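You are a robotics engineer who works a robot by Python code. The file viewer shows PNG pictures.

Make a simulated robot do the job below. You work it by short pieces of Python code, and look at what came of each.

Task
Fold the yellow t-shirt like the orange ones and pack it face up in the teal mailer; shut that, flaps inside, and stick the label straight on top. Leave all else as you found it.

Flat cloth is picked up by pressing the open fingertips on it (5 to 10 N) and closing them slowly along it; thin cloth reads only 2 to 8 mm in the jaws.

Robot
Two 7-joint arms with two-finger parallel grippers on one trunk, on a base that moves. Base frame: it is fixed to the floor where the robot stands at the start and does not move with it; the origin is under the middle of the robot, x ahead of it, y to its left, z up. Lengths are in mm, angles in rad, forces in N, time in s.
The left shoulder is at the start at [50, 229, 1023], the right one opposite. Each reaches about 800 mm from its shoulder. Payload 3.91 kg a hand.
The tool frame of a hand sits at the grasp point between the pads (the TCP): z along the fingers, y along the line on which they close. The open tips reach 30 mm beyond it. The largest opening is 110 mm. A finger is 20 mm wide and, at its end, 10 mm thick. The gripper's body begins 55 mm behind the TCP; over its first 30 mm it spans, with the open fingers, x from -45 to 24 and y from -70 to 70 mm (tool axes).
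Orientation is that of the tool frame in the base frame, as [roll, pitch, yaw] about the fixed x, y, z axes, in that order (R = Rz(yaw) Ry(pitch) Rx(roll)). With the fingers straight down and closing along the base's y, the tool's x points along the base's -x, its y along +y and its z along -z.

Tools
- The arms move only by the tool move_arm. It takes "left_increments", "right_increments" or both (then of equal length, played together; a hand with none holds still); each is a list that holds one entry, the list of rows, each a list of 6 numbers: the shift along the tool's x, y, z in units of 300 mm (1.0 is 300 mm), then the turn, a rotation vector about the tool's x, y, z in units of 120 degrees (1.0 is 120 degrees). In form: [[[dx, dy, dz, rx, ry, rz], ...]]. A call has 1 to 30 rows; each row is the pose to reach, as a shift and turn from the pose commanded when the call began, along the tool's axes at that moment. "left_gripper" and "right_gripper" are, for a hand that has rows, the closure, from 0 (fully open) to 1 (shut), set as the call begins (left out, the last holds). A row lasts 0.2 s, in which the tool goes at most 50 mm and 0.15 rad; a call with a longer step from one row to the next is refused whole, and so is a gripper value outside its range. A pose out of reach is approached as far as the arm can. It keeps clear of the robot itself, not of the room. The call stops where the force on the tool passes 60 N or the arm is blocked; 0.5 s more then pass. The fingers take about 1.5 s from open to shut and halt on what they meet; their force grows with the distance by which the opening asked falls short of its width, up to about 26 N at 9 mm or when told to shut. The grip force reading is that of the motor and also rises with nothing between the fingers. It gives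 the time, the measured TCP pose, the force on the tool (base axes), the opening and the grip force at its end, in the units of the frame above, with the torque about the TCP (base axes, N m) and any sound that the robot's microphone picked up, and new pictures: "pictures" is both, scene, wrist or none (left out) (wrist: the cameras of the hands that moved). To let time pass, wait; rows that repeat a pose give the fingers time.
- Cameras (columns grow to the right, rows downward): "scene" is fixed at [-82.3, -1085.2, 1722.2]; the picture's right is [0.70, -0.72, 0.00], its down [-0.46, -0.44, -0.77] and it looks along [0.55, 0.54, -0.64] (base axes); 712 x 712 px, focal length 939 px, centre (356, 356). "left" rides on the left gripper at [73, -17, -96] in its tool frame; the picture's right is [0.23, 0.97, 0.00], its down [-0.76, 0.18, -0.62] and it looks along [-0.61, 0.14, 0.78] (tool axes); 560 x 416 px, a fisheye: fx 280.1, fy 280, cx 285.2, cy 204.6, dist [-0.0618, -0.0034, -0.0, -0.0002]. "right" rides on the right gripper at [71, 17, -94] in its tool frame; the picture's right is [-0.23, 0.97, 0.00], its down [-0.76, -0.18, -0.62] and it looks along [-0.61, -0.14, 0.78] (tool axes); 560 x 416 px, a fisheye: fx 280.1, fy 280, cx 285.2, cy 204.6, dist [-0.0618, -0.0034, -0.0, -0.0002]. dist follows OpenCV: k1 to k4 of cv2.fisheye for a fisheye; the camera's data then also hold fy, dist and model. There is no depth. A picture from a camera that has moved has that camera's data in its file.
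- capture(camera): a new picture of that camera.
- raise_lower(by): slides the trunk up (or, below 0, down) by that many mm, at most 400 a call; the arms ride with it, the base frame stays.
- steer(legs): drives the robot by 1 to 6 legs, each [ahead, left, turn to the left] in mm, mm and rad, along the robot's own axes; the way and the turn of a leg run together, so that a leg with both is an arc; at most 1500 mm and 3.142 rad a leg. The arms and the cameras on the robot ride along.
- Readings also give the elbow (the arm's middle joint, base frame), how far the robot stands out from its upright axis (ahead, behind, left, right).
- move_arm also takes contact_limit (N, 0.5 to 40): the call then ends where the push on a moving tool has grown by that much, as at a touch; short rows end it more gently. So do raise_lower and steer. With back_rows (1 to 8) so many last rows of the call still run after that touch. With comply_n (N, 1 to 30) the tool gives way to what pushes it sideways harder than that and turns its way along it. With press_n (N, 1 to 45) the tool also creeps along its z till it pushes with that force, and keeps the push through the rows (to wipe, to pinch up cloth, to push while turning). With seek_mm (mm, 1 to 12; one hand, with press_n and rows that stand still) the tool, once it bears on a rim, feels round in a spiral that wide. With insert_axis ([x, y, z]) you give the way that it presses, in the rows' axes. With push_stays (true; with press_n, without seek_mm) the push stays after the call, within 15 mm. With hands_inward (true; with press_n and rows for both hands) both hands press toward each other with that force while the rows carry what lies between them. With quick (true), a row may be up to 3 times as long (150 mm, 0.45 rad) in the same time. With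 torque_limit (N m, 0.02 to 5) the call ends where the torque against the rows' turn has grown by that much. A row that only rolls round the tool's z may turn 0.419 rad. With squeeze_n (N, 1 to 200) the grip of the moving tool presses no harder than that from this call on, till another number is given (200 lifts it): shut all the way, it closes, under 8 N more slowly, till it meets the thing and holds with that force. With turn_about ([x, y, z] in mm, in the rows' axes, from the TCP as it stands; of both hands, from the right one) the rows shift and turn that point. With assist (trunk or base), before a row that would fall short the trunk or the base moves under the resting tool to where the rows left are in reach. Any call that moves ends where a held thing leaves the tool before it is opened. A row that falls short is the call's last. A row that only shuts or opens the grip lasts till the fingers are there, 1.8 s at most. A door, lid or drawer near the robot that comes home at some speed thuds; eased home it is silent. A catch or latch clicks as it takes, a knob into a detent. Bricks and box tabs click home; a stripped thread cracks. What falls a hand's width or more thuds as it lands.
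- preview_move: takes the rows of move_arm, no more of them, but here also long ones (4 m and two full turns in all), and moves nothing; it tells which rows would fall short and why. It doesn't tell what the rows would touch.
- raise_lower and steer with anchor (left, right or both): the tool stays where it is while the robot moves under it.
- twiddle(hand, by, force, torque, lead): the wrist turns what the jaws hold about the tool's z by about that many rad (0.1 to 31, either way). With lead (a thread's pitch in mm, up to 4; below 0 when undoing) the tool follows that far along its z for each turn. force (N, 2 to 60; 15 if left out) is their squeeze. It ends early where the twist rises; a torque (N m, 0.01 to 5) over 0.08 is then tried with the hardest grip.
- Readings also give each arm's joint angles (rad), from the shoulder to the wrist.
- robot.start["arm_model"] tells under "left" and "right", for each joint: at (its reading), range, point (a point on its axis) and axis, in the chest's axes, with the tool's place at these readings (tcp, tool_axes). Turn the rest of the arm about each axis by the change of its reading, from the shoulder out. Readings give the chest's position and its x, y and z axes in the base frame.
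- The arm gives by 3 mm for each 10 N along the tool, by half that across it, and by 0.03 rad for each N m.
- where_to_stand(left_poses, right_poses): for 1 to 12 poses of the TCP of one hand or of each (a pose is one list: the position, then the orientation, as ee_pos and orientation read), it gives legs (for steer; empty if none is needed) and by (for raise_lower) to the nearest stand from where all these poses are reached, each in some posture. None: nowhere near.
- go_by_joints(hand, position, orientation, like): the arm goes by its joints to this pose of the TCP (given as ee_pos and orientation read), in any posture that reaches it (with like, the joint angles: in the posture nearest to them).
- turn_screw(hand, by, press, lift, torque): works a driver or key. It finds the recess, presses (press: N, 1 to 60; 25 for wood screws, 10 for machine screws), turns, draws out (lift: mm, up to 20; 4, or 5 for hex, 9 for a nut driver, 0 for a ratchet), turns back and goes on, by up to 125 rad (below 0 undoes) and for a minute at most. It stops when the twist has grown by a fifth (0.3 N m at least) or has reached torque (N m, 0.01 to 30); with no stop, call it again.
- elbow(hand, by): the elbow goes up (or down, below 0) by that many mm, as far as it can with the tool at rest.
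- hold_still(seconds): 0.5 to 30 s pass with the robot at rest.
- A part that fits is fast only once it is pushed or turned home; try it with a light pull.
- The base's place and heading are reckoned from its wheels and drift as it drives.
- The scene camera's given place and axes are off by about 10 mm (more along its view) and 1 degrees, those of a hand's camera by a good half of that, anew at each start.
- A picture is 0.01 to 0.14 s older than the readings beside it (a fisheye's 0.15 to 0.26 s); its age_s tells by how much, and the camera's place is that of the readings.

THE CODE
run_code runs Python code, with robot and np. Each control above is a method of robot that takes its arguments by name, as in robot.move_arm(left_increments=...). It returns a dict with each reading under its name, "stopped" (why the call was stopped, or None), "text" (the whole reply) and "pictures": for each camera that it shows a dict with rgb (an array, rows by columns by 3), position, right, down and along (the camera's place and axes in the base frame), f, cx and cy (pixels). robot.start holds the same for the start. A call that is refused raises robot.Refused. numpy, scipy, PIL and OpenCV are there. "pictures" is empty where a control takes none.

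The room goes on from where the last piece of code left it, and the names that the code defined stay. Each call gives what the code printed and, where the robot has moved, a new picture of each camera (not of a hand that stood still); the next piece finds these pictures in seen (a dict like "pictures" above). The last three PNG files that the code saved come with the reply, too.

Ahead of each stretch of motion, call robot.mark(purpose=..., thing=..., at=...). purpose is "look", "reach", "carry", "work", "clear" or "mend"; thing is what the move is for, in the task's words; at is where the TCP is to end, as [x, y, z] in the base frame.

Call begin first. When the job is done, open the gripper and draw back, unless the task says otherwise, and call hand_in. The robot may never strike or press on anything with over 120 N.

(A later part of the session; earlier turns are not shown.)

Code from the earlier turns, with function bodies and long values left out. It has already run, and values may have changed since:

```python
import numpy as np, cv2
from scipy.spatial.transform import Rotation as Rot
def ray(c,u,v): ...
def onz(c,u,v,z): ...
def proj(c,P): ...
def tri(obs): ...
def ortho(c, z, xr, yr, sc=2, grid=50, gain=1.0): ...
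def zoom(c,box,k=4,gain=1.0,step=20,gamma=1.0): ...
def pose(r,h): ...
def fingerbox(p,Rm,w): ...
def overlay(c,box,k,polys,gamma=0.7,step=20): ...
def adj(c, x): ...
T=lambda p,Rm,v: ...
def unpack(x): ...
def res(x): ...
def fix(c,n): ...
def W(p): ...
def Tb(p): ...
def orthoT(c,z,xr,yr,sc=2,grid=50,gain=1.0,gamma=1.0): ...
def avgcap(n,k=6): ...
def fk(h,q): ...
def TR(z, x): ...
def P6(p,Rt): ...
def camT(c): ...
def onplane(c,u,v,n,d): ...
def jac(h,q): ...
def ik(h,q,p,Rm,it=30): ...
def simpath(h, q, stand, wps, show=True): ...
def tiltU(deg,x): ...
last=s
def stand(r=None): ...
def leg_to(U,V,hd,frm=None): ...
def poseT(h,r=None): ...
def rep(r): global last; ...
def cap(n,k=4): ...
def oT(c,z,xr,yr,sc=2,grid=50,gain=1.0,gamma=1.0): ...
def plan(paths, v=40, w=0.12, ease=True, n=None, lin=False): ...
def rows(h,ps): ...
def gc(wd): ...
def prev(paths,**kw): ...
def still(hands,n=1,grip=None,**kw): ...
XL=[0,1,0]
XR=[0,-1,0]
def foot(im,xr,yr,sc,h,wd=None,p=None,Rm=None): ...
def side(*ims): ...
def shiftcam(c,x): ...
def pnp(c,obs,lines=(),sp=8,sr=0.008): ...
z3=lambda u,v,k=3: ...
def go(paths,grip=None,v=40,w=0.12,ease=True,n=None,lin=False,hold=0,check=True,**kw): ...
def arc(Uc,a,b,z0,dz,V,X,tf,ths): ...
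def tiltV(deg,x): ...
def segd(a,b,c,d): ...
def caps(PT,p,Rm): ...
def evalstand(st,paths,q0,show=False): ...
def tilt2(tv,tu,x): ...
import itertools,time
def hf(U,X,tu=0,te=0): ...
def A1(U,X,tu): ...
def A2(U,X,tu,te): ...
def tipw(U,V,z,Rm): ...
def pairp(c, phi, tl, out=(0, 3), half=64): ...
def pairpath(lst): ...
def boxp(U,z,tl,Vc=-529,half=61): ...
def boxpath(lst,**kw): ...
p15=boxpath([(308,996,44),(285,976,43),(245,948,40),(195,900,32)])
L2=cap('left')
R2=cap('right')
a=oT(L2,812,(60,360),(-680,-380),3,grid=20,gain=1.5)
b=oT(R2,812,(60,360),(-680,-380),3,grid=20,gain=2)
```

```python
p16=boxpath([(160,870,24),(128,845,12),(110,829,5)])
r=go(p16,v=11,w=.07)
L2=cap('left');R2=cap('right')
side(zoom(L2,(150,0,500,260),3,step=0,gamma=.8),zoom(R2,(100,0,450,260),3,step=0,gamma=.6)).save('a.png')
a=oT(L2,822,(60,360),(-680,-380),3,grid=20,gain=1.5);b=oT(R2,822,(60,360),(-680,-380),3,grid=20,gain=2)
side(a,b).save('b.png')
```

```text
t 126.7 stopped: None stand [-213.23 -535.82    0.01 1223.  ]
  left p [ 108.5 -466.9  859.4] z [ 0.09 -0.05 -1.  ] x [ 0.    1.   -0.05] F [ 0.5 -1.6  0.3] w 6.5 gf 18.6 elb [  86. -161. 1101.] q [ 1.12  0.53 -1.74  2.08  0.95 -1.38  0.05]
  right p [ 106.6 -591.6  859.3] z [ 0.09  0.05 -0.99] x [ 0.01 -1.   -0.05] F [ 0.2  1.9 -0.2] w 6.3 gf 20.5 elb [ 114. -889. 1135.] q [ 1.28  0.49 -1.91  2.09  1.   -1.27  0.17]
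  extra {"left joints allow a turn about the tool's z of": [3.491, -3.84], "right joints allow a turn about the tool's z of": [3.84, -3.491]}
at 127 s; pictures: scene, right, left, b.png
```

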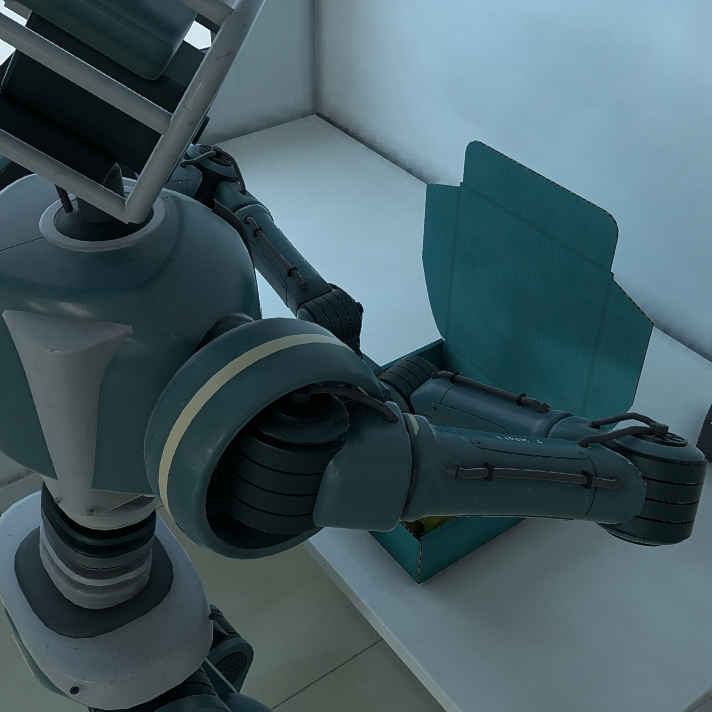

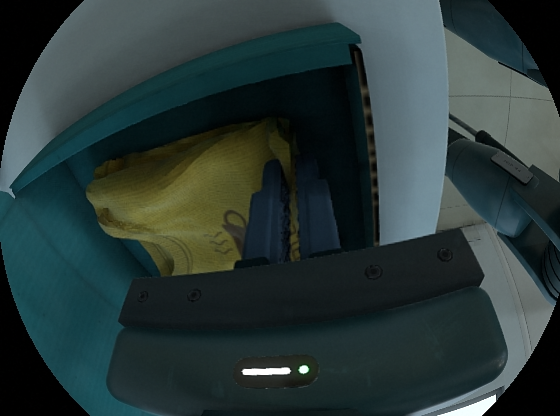

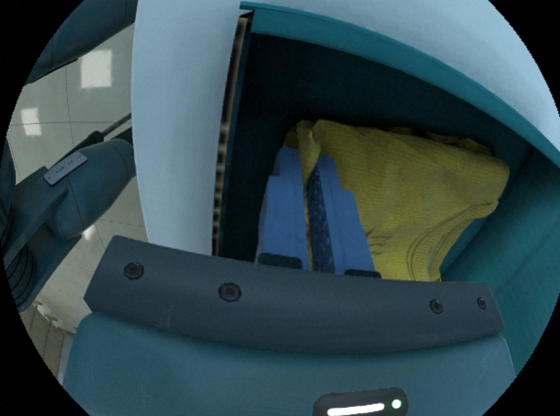

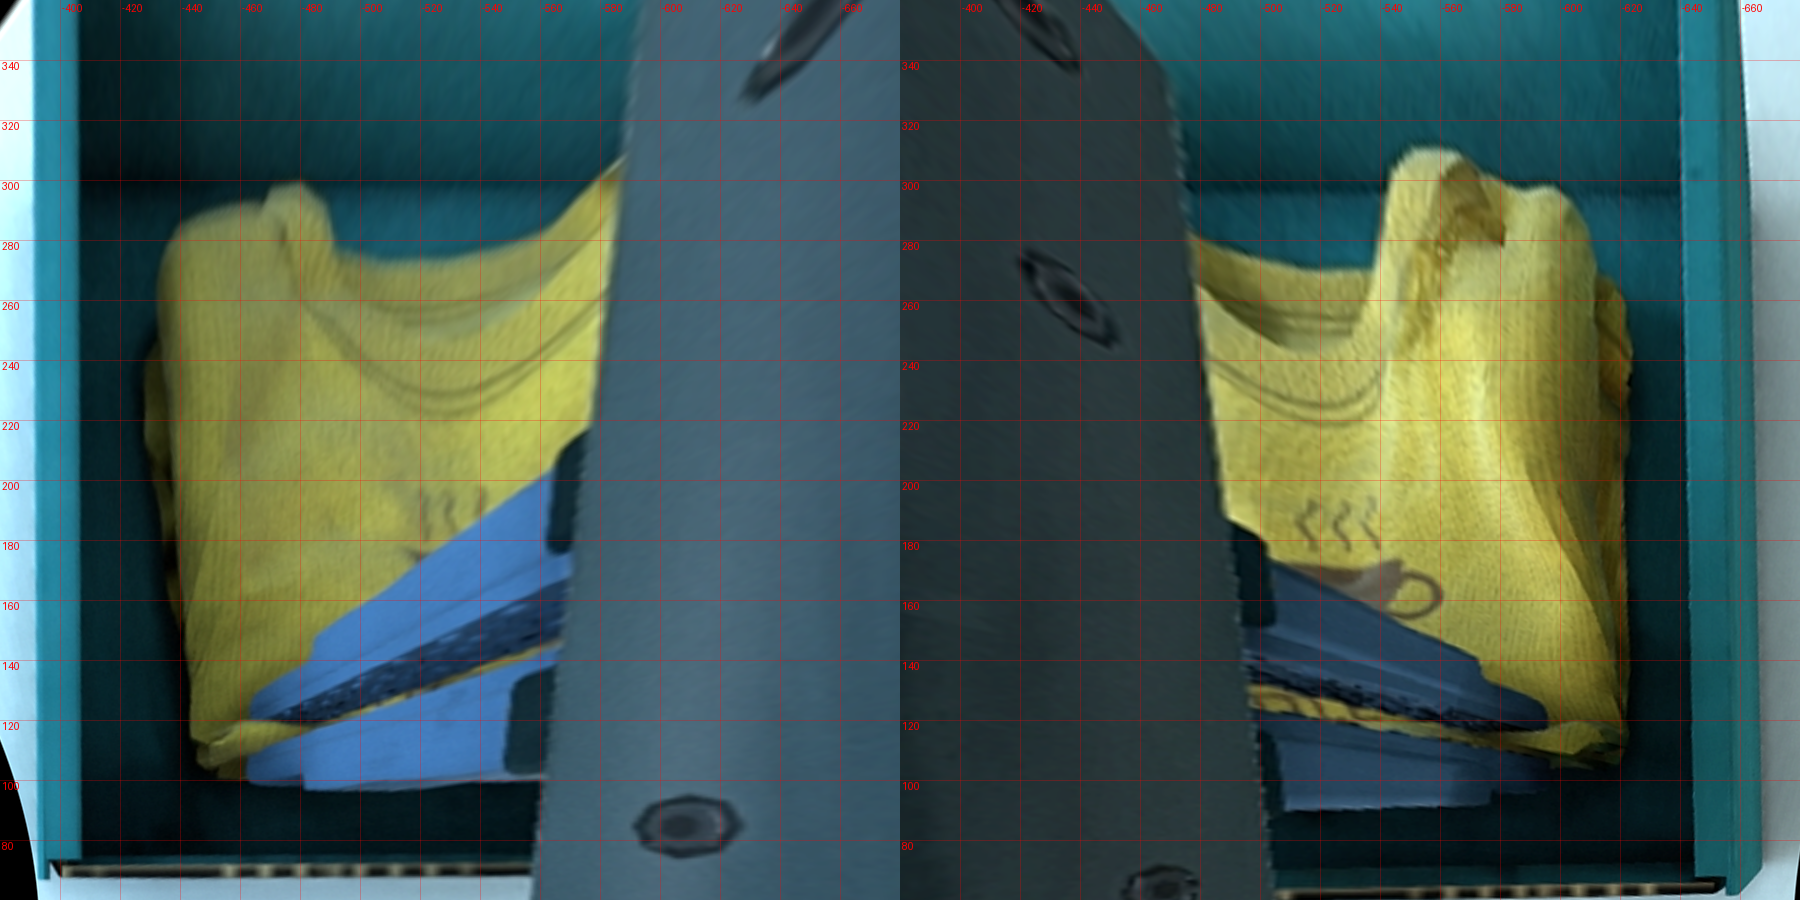

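```python
r=go(boxpath([(131,827,15)],half=62),v=5,w=.04)
L2=cap('left');R2=cap('right')
a=oT(L2,822,(60,360),(-680,-380),3,grid=20,gain=1.5);b=oT(R2,822,(60,360),(-680,-380),3,grid=20,gain=2)
side(a,b).save('b.png')
```

```text
t 131.2 stopped: None stand [-213.23 -535.82    0.01 1223.  ]
  left p [ 123.8 -465.5  856. ] z [ 0.25 -0.05 -0.97] x [ 0.02  1.   -0.05] F [-0.4 -2.8  0.5] w 6.5 gf 17.6 elb [  84. -161. 1097.] q [ 1.12  0.53 -1.78  2.11  0.74 -1.39  0.12]
  right p [ 121.7 -592.5  855.8] z [ 0.26  0.05 -0.96] x [ 0.01 -1.   -0.05] F [-0.9  2.9  0.3] w 6.3 gf 19.9 elb [ 113. -886. 1130.] q [ 1.26  0.48 -1.95  2.11  0.78 -1.31  0.27]
  extra {"left joints allow a turn about the tool's z of": [3.84, -3.84], "right joints allow a turn about the tool's z of": [3.84, -3.84]}
at 131 s; pictures: scene, right, left, b.png
```

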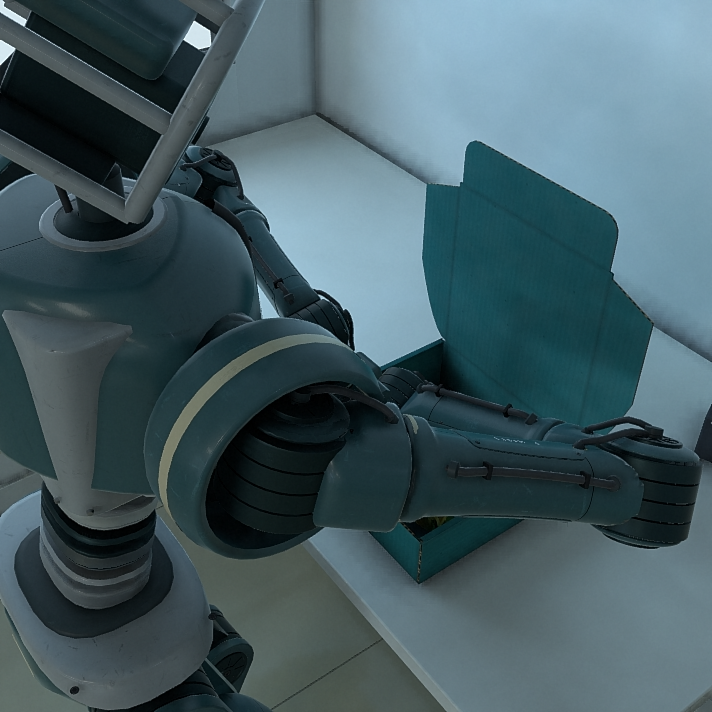

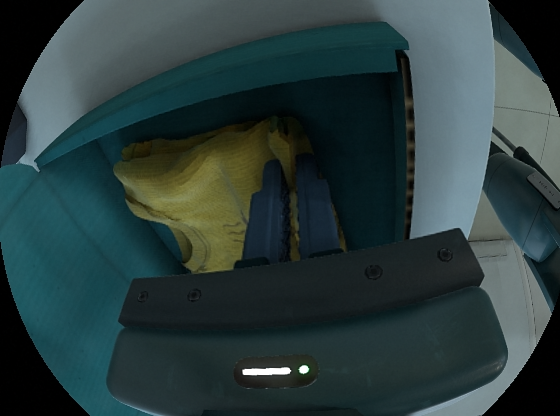

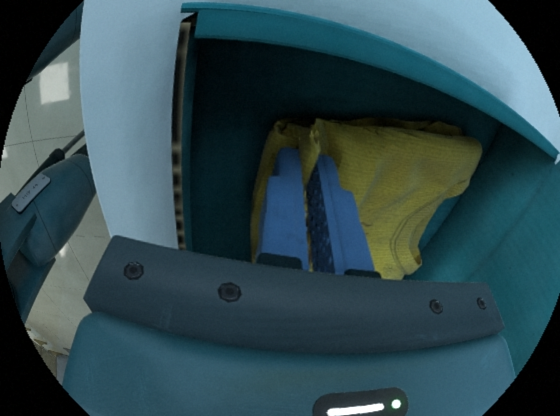

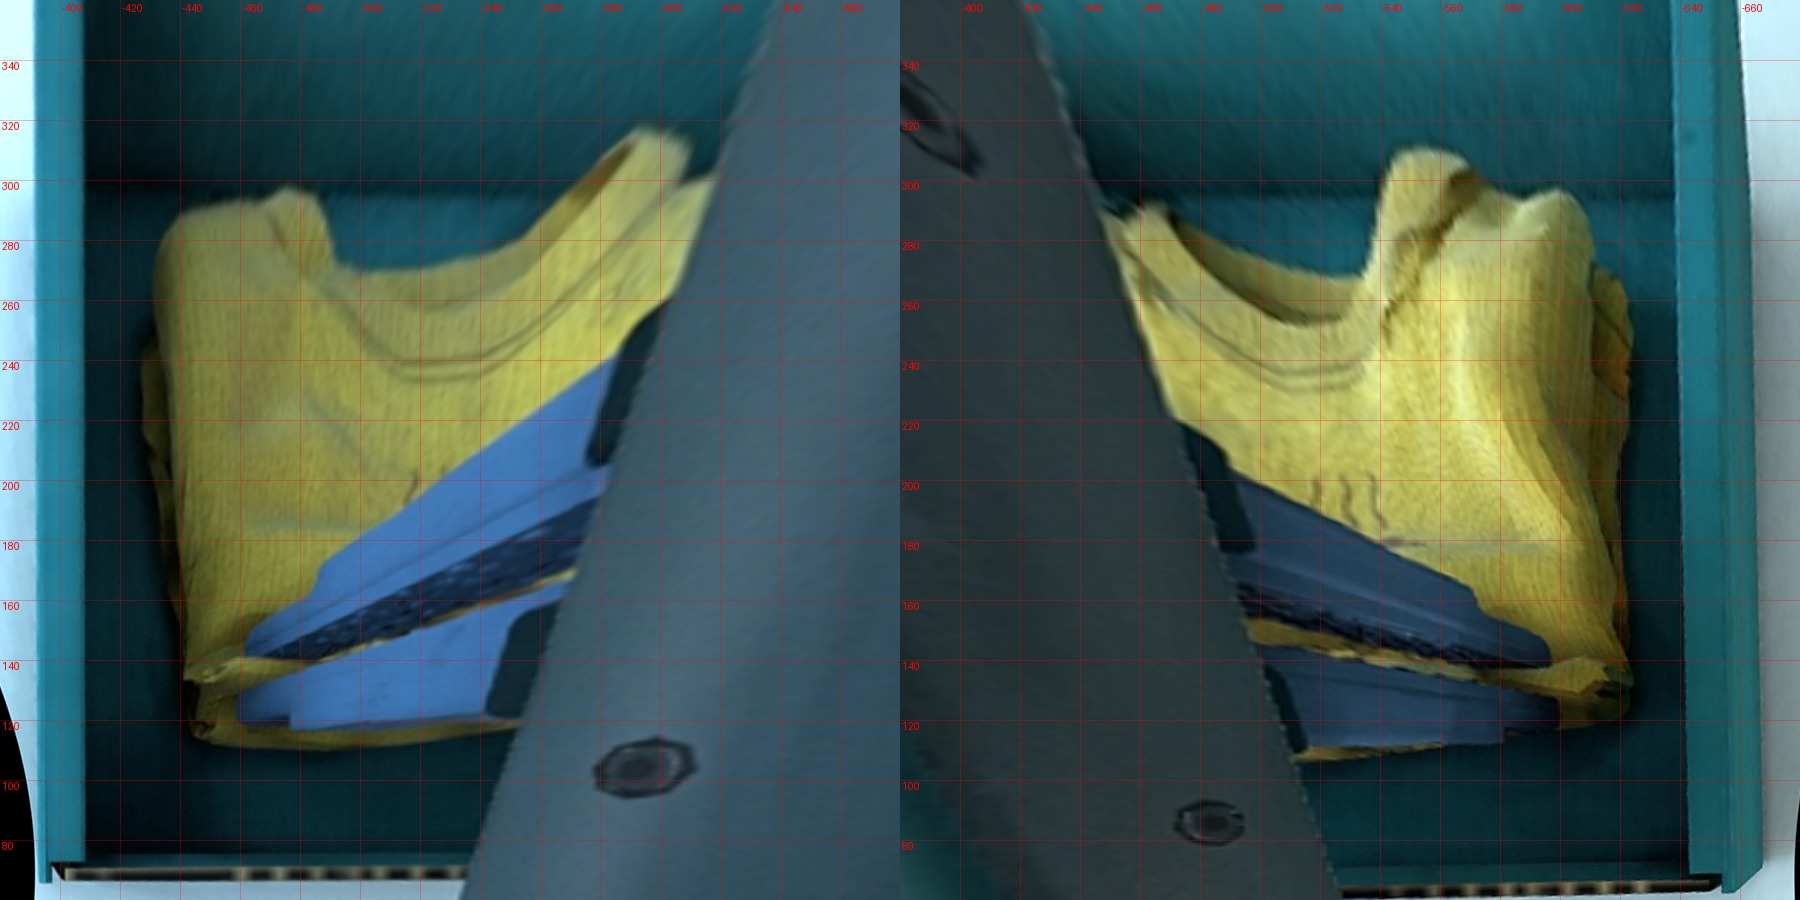

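```python
r=go(boxpath([(110,826,4)],half=61),v=7,w=.06)
robot.mark(purpose='clear',thing='yellow t-shirt',at=list(W([110,-529,930])))
r=go(boxpath([(108,828,2),(104,845,0),(106,875,0),(125,915,5)],half=63),grip={'left':19,'right':19},v=10)
L2=cap('left');R2=cap('right')
side(zoom(L2,(150,0,500,260),3,step=0,gamma=.8),zoom(R2,(100,0,450,260),3,step=0,gamma=.6)).save('a.png')
a=oT(L2,822,(60,360),(-680,-380),3,grid=20,gain=1.5);b=oT(R2,822,(60,360),(-680,-380),3,grid=20,gain=2)
side(a,b).save('b.png')
```

```text
t 133.1 stopped: None stand [-213.23 -535.82    0.01 1223.  ]
  left p [ 109.3 -467.1  856.2] z [ 0.08 -0.05 -1.  ] x [ 0.    1.   -0.05] F [ 0.5 -1.5  0.5] w 6.5 gf 18.6 elb [  85. -162. 1098.] q [ 1.12  0.53 -1.74  2.07  0.95 -1.38  0.04]
  right p [ 107.4 -591.8  855.4] z [ 0.07  0.04 -1.  ] x [ 0.   -1.   -0.04] F [ 0.3  2.  -0.3] w 6.3 gf 20.7 elb [ 113. -887. 1132.] q [ 1.27  0.48 -1.9   2.06  1.02 -1.27  0.15]
  extra {"left joints allow a turn about the tool's z of": [3.491, -3.84], "right joints allow a turn about the tool's z of": [3.84, -3.491]}
t 136.0 stopped: None stand [-213.23 -535.82    0.01 1221.9 ]
  left p [ 124.6 -463.6  944.7] z [ 0.08 -0.05 -1.  ] x [-0.    1.   -0.05] F [-0.1 -0.  -0.1] w 18.5 gf 0.1 elb [ 100. -154. 1145.] q [ 1.29  0.56 -1.6   2.16  1.19 -1.51  0.04]
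  right p [ 121.7 -592.7  945.1] z [ 0.08  0.05 -1.  ] x [ 0.   -1.   -0.05] F [ 0.   0.5 -0.4] w 19.3 gf 0.1 elb [ 121. -898. 1184.] q [ 1.45  0.52 -1.77  2.17  1.24 -1.38  0.13]
  extra {"left joints allow a turn about the tool's z of": [3.142, -3.142], "right joints allow a turn about the tool's z of": [3.142, -3.142]}
at 136 s; pictures: scene, right, left, b.png
```

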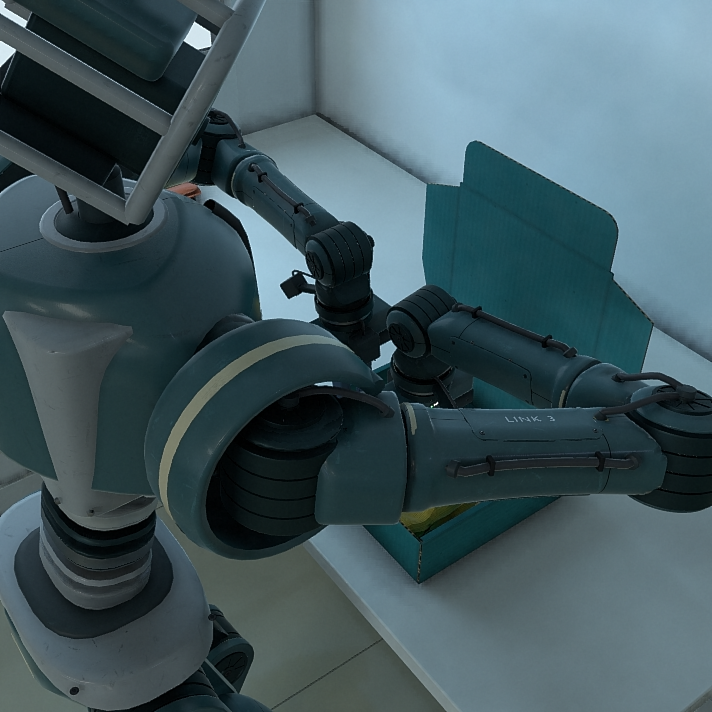

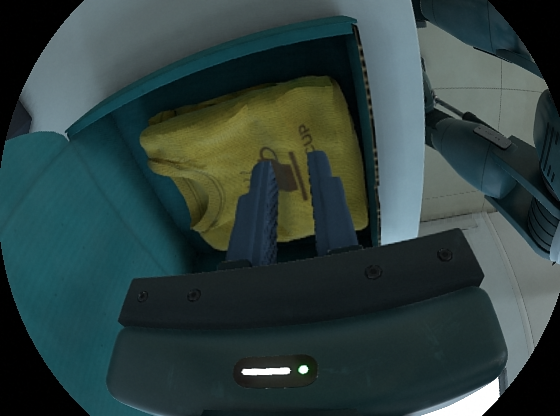

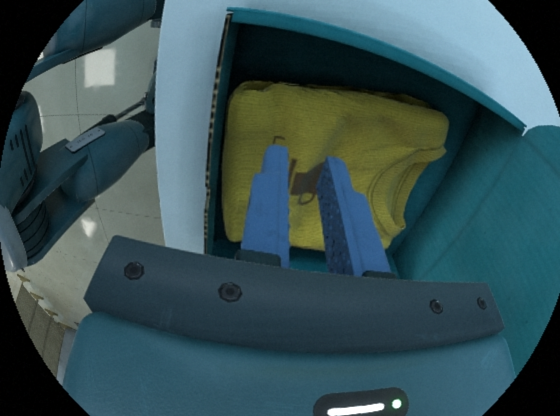

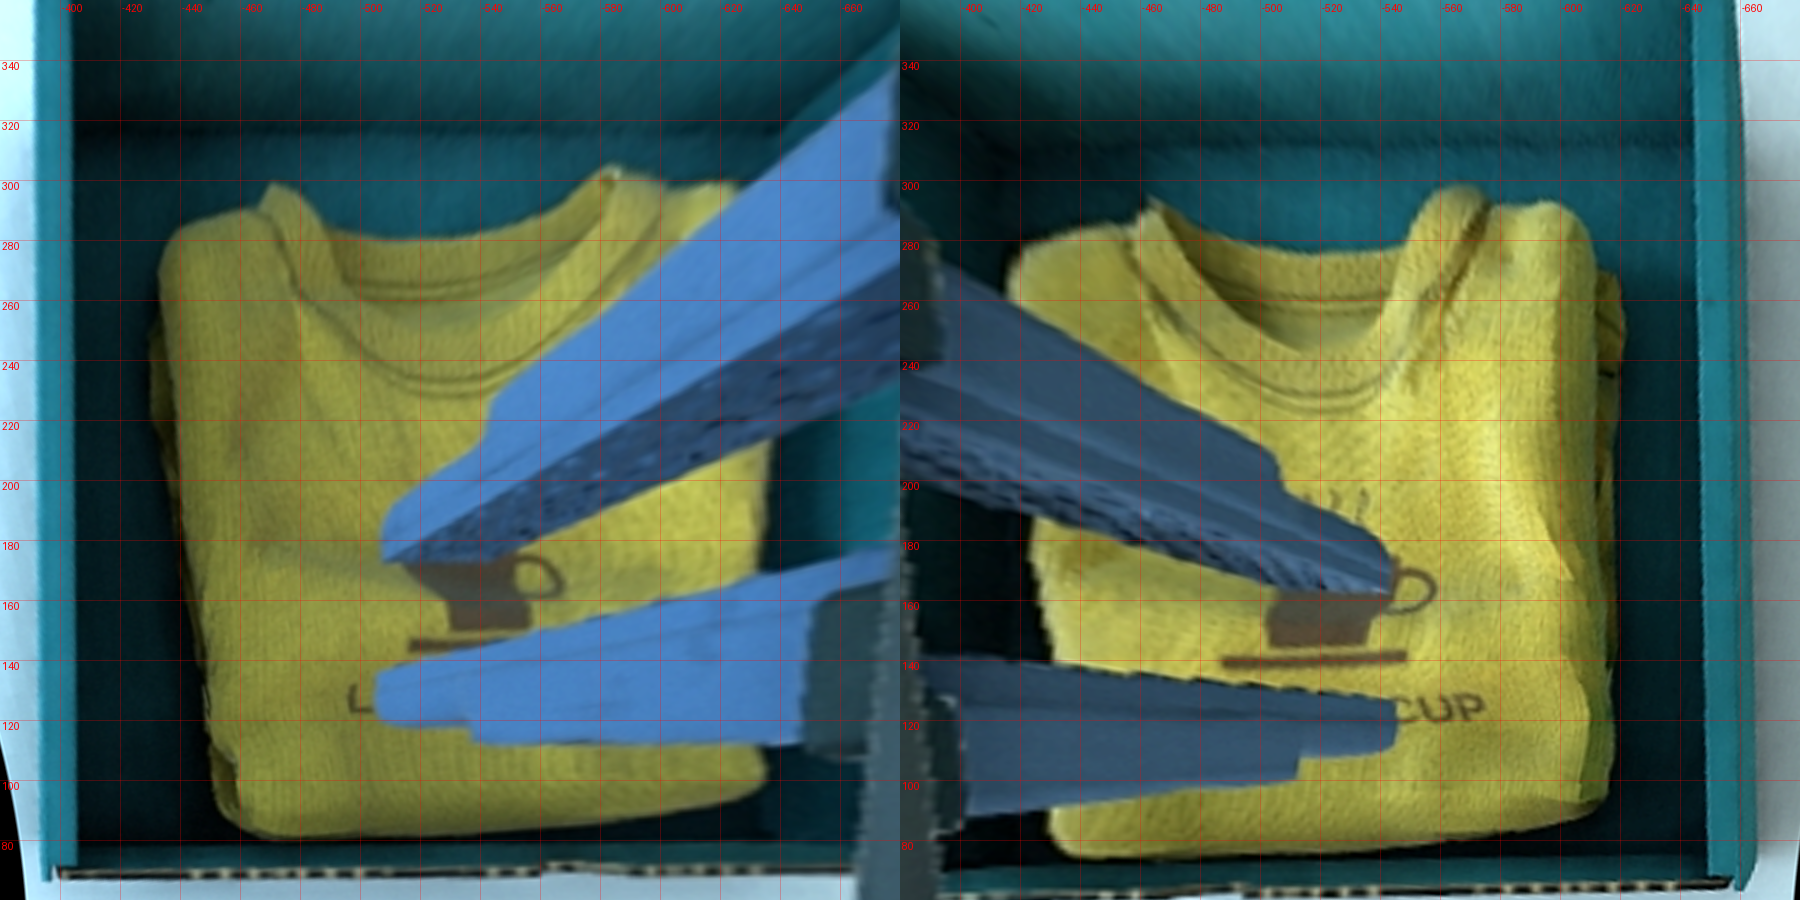

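```python
robot.mark(purpose='work',thing='yellow t-shirt',at=list(W([252,-529,843])))
r=go(boxpath([(200,885,4),(226,845,2),(228,817,2)],half=63,Vc=-527),v=25)
r=still(['left','right'],n=4,press_n=3.5)
pl_={h:poseT(h) for h in('left','right')}
r=go({h:[(p+[24,0,0],Rm)] for h,(p,Rm) in pl_.items()},v=4,press_n=3.5)
L2=cap('left');R2=cap('right')
a=oT(L2,818,(60,360),(-680,-380),3,grid=20,gain=1.5);b=oT(R2,818,(60,360),(-680,-380),3,grid=20,gain=2)
side(a,b).save('b.png')
```

```text
t 138.2 stopped: None stand [-213.23 -535.82    0.01 1222.  ]
  left p [ 227.1 -462.7  846.8] z [ 0.04 -0.05 -1.  ] x [ 0.    1.   -0.05] F [-0.   0.1  0.2] w 18.5 gf 0.1 elb [ 104. -186. 1111.] q [ 1.18  0.44 -1.66  1.62  1.18 -1.29 -0.34]
  right p [ 226.  -591.9  847. ] z [ 0.04  0.05 -1.  ] x [ 0.   -1.   -0.05] F [-0.2  0.4  0.2] w 19.1 gf 0.0 elb [ 124. -868. 1139.] q [ 1.3   0.42 -1.81  1.63  1.26 -1.18 -0.27]
  extra {"left joints allow a turn about the tool's z of": [2.618, -4.014], "right joints allow a turn about the tool's z of": [4.014, -2.793]}
t 139.3 stopped: None stand [-213.23 -535.82    0.01 1222.  ]
  left p [ 227.9 -462.9  842.3] z [ 0.04 -0.05 -1.  ] x [-0.    1.   -0.05] F [-0.4  0.4  1.3] w 18.7 gf 0.1 elb [ 103. -188. 1109.] q [ 1.18  0.44 -1.66  1.61  1.17 -1.28 -0.34]
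  right p [ 226.1 -591.7  843. ] z [ 0.04  0.05 -1.  ] x [ 0.   -1.   -0.05] F [-0.   0.2  1.4] w 19.1 gf 0.1 elb [ 123. -867. 1136.] q [ 1.29  0.42 -1.82  1.62  1.25 -1.18 -0.27]
  extra {'left_mean force': [-0.02, 0.12, 0.69], 'right_mean force': [0.09, 0.24, 0.58], "left joints allow a turn about the tool's z of": [2.618, -4.014], "right joints allow a turn about the tool's z of": [4.014, -2.793]}
t 141.5 stopped: None stand [-213.23 -535.82    0.01 1222.  ]
  left p [ 251.5 -462.9  841.2] z [ 0.04 -0.05 -1.  ] x [-0.    1.   -0.05] F [-1.  -0.3  2.3] w 18.7 gf 0.4 elb [ 107. -198. 1109.] q [ 1.18  0.4  -1.64  1.5   1.2  -1.27 -0.42]
  right p [ 249.9 -591.3  840.7] z [ 0.04  0.05 -1.  ] x [ 0.   -1.   -0.05] F [-1.6 -0.1  2.8] w 19.3 gf 0.1 elb [ 126. -858. 1134.] q [ 1.28  0.38 -1.79  1.51  1.29 -1.17 -0.36]
  extra {"left joints allow a turn about the tool's z of": [2.618, -4.189], "right joints allow a turn about the tool's z of": [3.491, -2.618]}
at 142 s; pictures: scene, right, left, b.png
```

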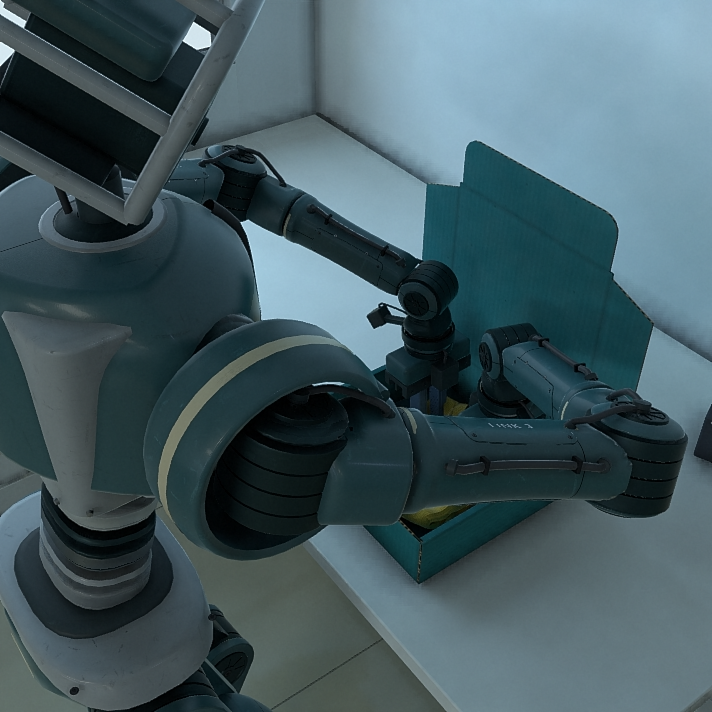

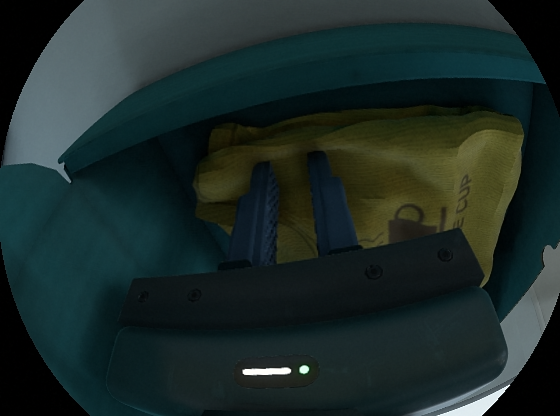

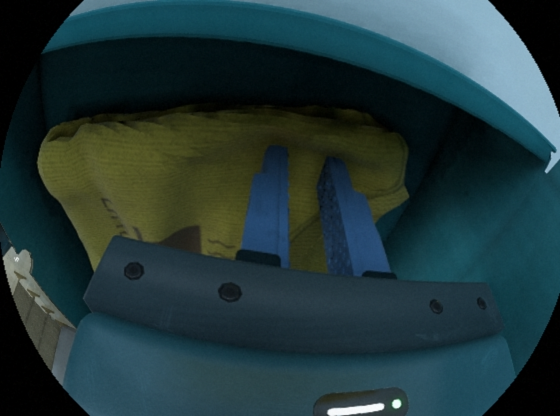

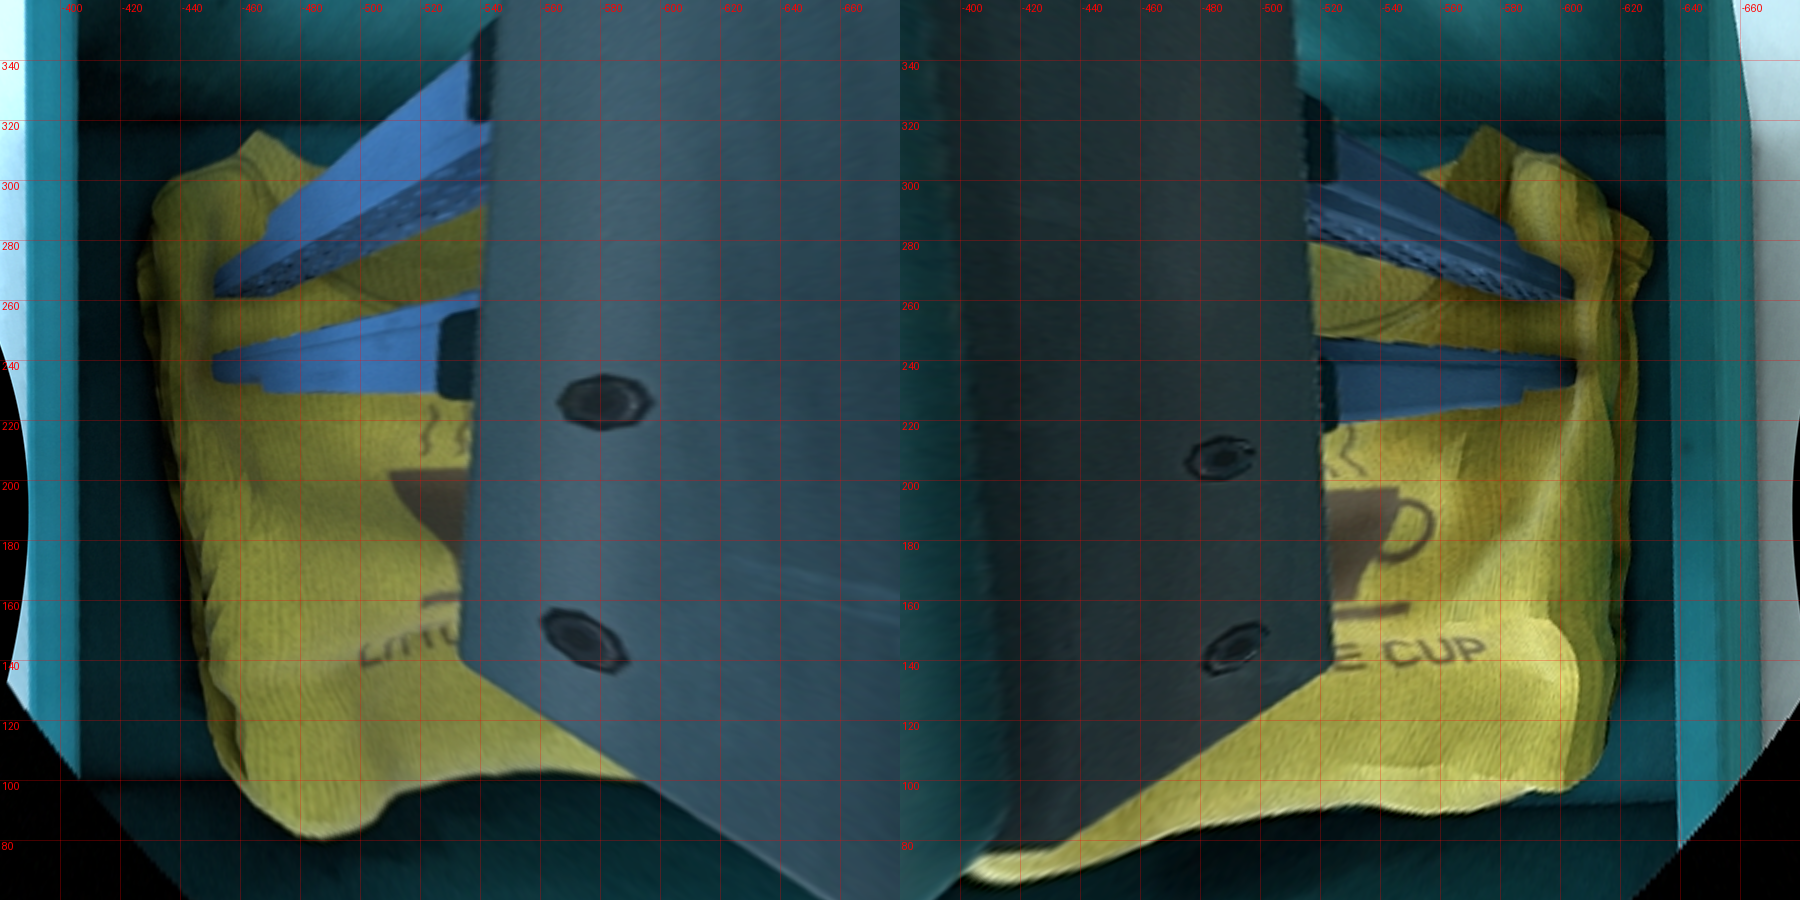

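```python
BX=dict(U=338.,V=-529.,z=870.,yaw=0.0)
def Ry(d): return Rot.from_euler('y',d,degrees=True).as_matrix()
def Rz(d): return Rot.from_euler('z',d,degrees=True).as_matrix()
LID=262.;HW=128.5
def lidframe(th,B=None):
    # lid frame: origin mid hinge; x = outward normal of lid, y = left, z = along lid. th=90 upright, 0 shut
    B=B or BX; return np.array([B['U'],B['V'],B['z']]),Rz(B['yaw'])@Ry(th-90)
def sideframe(th,phi,sg,B=None):
    # origin on crease at hinge; y*sg = along flap depth; x = outer normal; z along crease
    o,Rm=lidframe(th,B); return o+Rm@[0,sg*HW,0],Rm@Rz(sg*phi)
def frontframe(th,phi,B=None):
    o,Rm=lidframe(th,B); return o+Rm@[0,0,LID],Rm@Ry(-phi)
def grid(a,b,st=6): return np.linspace(a,b,max(2,int(abs(b-a)/st)+1))
_side=np.array([[0,d,s_] for s_ in grid(2,255) for d in grid(0,64) if d<=np.interp(s_,[0,10,30,60,116,232,255],[0,20,38,53,64,64,0])])
_front=np.array([[0,y,z] for y in grid(-123,123) for z in grid(0,67)])
_lid=np.array([[0,y,z] for y in grid(-HW,HW) for z in grid(0,LID)])
_rim=np.array([[x,y,z] for z in(0,-20,-45) for x in grid(-264,0) for y in(-139,-131,131,139)]+[[-264,y,z] for z in(0,-20,-45) for y in grid(-139,139)])
def boxpts(th,pl,pr,pf,B=None):
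    B=B or BX; out={}
    o,Rm=lidframe(th,B); out['lid']=o+_lid@Rm.T
    for nm,sg,ph in(('L',1,pl),('R',-1,pr)):
        o,Rm=sideframe(th,ph,sg,B); out[nm]=o+(_side*[1,sg,1])@Rm.T
    o,Rm=frontframe(th,pf,B); out['F']=o+_front@Rm.T
    out['rim']=np.array([B['U'],B['V'],B['z']])+_rim@Rz(B['yaw']).T
    return out
def gboxes(h,wd):
    cy=-17 if h=='left' else 17; a=wd/2; bs=[]
    for sg in(1,-1):
        for t,z0,z1 in((10,12,30),(14,-40,12),(20,-55,-40)): bs.append(([-10,min(sg*a,sg*(a+t)),z0],[10,max(sg*a,sg*(a+t)),z1]))
    return bs,[([-45,-70,-100],[24,70,-55]),([-36,-36,-232],[36,36,-100]),([64,cy-20,-128],[104,cy+20,-88]),([30,-10+cy/2,-135],[80,10+cy/2,-105])]
def bdist(Pt,bs): return min(np.linalg.norm(np.maximum(np.maximum(np.array(a)-Pt,Pt-np.array(b)),0),axis=1).min() for a,b in bs)
def clear(h,p,Rm,wd,pts,skip=()):
    fb,bb=gboxes(h,wd); o={}
    for k,v in pts.items():
        Pt=(v-p)@Rm; o[k]=round(float(min(bdist(Pt,bb),99 if k in skip else bdist(Pt,fb))))
    return o
def hcloud(h,p,Rm,wd):
    fb,bb=gboxes(h,wd); return np.vstack([np.array(list(itertools.product(*[grid(a[i],b[i],18) for i in range(3)]))) for a,b in fb+bb])@Rm.T+p
def hh(a,b,wd=8):
    fb,bb=gboxes('right',wd); return round(float(bdist((hcloud('left',*a,wd)-b[0])@b[1],fb+bb)))
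def sidegrasp(th,phi,sg,s0,al,cam,d0=20,back=0,B=None):
    o,Rm=sideframe(th,phi,sg,B); a=np.radians(al)
    z=np.array([0,-sg*np.cos(a),-np.sin(a)]); Rl_=TR(z,[0,0,cam])
    return o+Rm@(np.array([0,sg*d0,s0])-(30+back)*z),Rm@Rl_
def frontgrasp(th,phi,y0,al,cam,d0=22,back=0,B=None):
    o,Rm=frontframe(th,phi,B); a=np.radians(al)
    z=np.array([0,np.sin(a),-np.cos(a)]); Rl_=TR(z,[0,cam,0.01*cam])
    return o+Rm@(np.array([0,y0,d0])-(30+back)*z),Rm@Rl_
qn={h:last[h+'_joint angles'] for h in('left','right')}
for al,y0 in((0,-50),(25,-70),(45,-80)):
  for cam in(-1,1):
    wp=[([230,-592,950],tiltU(5,XR)),frontgrasp(90,0,y0,al,cam,back=70)]+[frontgrasp(90,ph,y0,al,cam) for ph in(0,45,90,120,140)]
    print('front',al,cam,evalstand(stand(),{'right':wp},qn),[min(v for k,v in clear('right',*frontgrasp(90,ph,y0,al,cam),8,boxpts(90,0,0,ph),('F',)).items()) for ph in(0,90,120,140)])
for al,s0 in((0,160),(20,150),(35,135)):
  for cam in(-1,1):
    wp=[([230,-463,950],tiltU(5,XL)),sidegrasp(90,0,1,s0,al,cam,back=70)]+[sidegrasp(90,ph,1,s0,al,cam) for ph in(0,45,90,115,135)]
    print('side',al,cam,evalstand(stand(),{'left':wp},qn),[min(clear('left',*sidegrasp(90,ph,1,s0,al,cam),8,boxpts(90,ph,90,110),('L',)).values()) for ph in(0,90,115,135)],[hh(sidegrasp(90,ph,1,s0,al,cam),sidegrasp(90,ph,-1,s0,al,cam)) for ph in(100,110,120)])
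```

```text
front 0 -1 {'err': np.float64(0.1), 'mg': np.float64(0.0), 'arms': None, 'body': 271, 'vmax': -533} [22, 22, 12, 4]
front 0 1 {'err': np.float64(16.2), 'mg': np.float64(0.0), 'arms': None, 'body': 271, 'vmax': -476} [22, 22, 12, 4]
front 25 -1 {'err': np.float64(0.2), 'mg': np.float64(0.27), 'arms': None, 'body': 324, 'vmax': -546} [18, 18, 9, 2]
front 25 1 {'err': np.float64(37.1), 'mg': np.float64(0.0), 'arms': None, 'body': 323, 'vmax': -546} [18, 18, 9, 0]
front 45 -1 {'err': np.float64(0.1), 'mg': np.float64(0.4), 'arms': None, 'body': 326, 'vmax': -546} [16, 15, 6, 0]
front 45 1 {'err': np.float64(48.6), 'mg': np.float64(0.0), 'arms': None, 'body': 158, 'vmax': -546} [16, 15, 6, 0]
side 0 -1 {'err': np.float64(0.1), 'mg': np.float64(0.16), 'arms': None, 'body': 203, 'vmax': -13} [20, 20, 13, 4] [67, 0, 0]
side 0 1 {'err': np.float64(0.1), 'mg': np.float64(0.22), 'arms': None, 'body': 193, 'vmax': -11} [20, 20, 13, 4] [67, 0, 0]
side 20 -1 {'err': np.float64(0.1), 'mg': np.float64(0.09), 'arms': None, 'body': 269, 'vmax': 16} [17, 17, 9, 3] [67, 0, 0]
side 20 1 {'err': np.float64(0.1), 'mg': np.float64(0.01), 'arms': None, 'body': 214, 'vmax': 14} [17, 17, 9, 3] [64, 0, 0]
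side 35 -1 {'err': np.float64(0.1), 'mg': np.float64(0.0), 'arms': None, 'body': 329, 'vmax': 6} [1, 1, 0, 0] [70, 15, 0]
side 35 1 {'err': np.float64(67.8), 'mg': np.float64(0.0), 'arms': None, 'body': 281, 'vmax': 5} [12, 12, 8, 0] [66, 15, 0]
at 142 s; pictures: none, as the robot has not moved
```

```python
robot.mark(purpose='reach',thing='teal mailer',at=list(W(frontgrasp(90,0,-70,25,-1)[0])))
p17={'left':[([250,-462,885],tilt2(-3,2,XL)),([205,-420,1000],tilt2(-12,3,XL))],'right':[([248,-592,885],tilt2(3,2,XR)),([205,-620,1030],tilt2(8,5,XR))]}
r=go(p17,grip={'left':40,'right':40},v=35)
L2=cap('left');R2=cap('right')
a=oT(L2,818,(60,360),(-680,-380),3,grid=20,gain=1.5);b=oT(R2,818,(60,360),(-680,-380),3,grid=20,gain=2)
side(a,b).save('b.png')
zoom(L2,(0,0,560,300),3,gamma=.7).save('a.png');zoom(R2,(0,0,560,300),3,gamma=.6).save('c.png')
```

```text
t 144.4 stopped: None stand [-213.23 -535.82    0.01 1222.  ]
  left p [ 205.9 -419.6  998.5] z [ 0.05 -0.21 -0.98] x [ 0.01  0.98 -0.21] F [ 0.1  0.1 -0.1] w 39.7 gf 0.1 elb [  73. -106. 1173.] q [ 1.36  0.75 -1.44  1.98  1.44 -1.4  -0.37]
  right p [ 205.6 -620.5 1028.4] z [ 0.09  0.14 -0.99] x [ 0.01 -0.99 -0.14] F [ 0.   0.3 -0.6] w 40.3 gf 0.1 elb [ 103. -935. 1222.] q [ 1.57  0.66 -1.59  2.    1.51 -1.4  -0.22]
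  extra {"left joints allow a turn about the tool's z of": [2.618, -3.316], "right joints allow a turn about the tool's z of": [3.142, -2.793]}
at 144 s; pictures: scene, right, left, b.png, a.png, c.png
```

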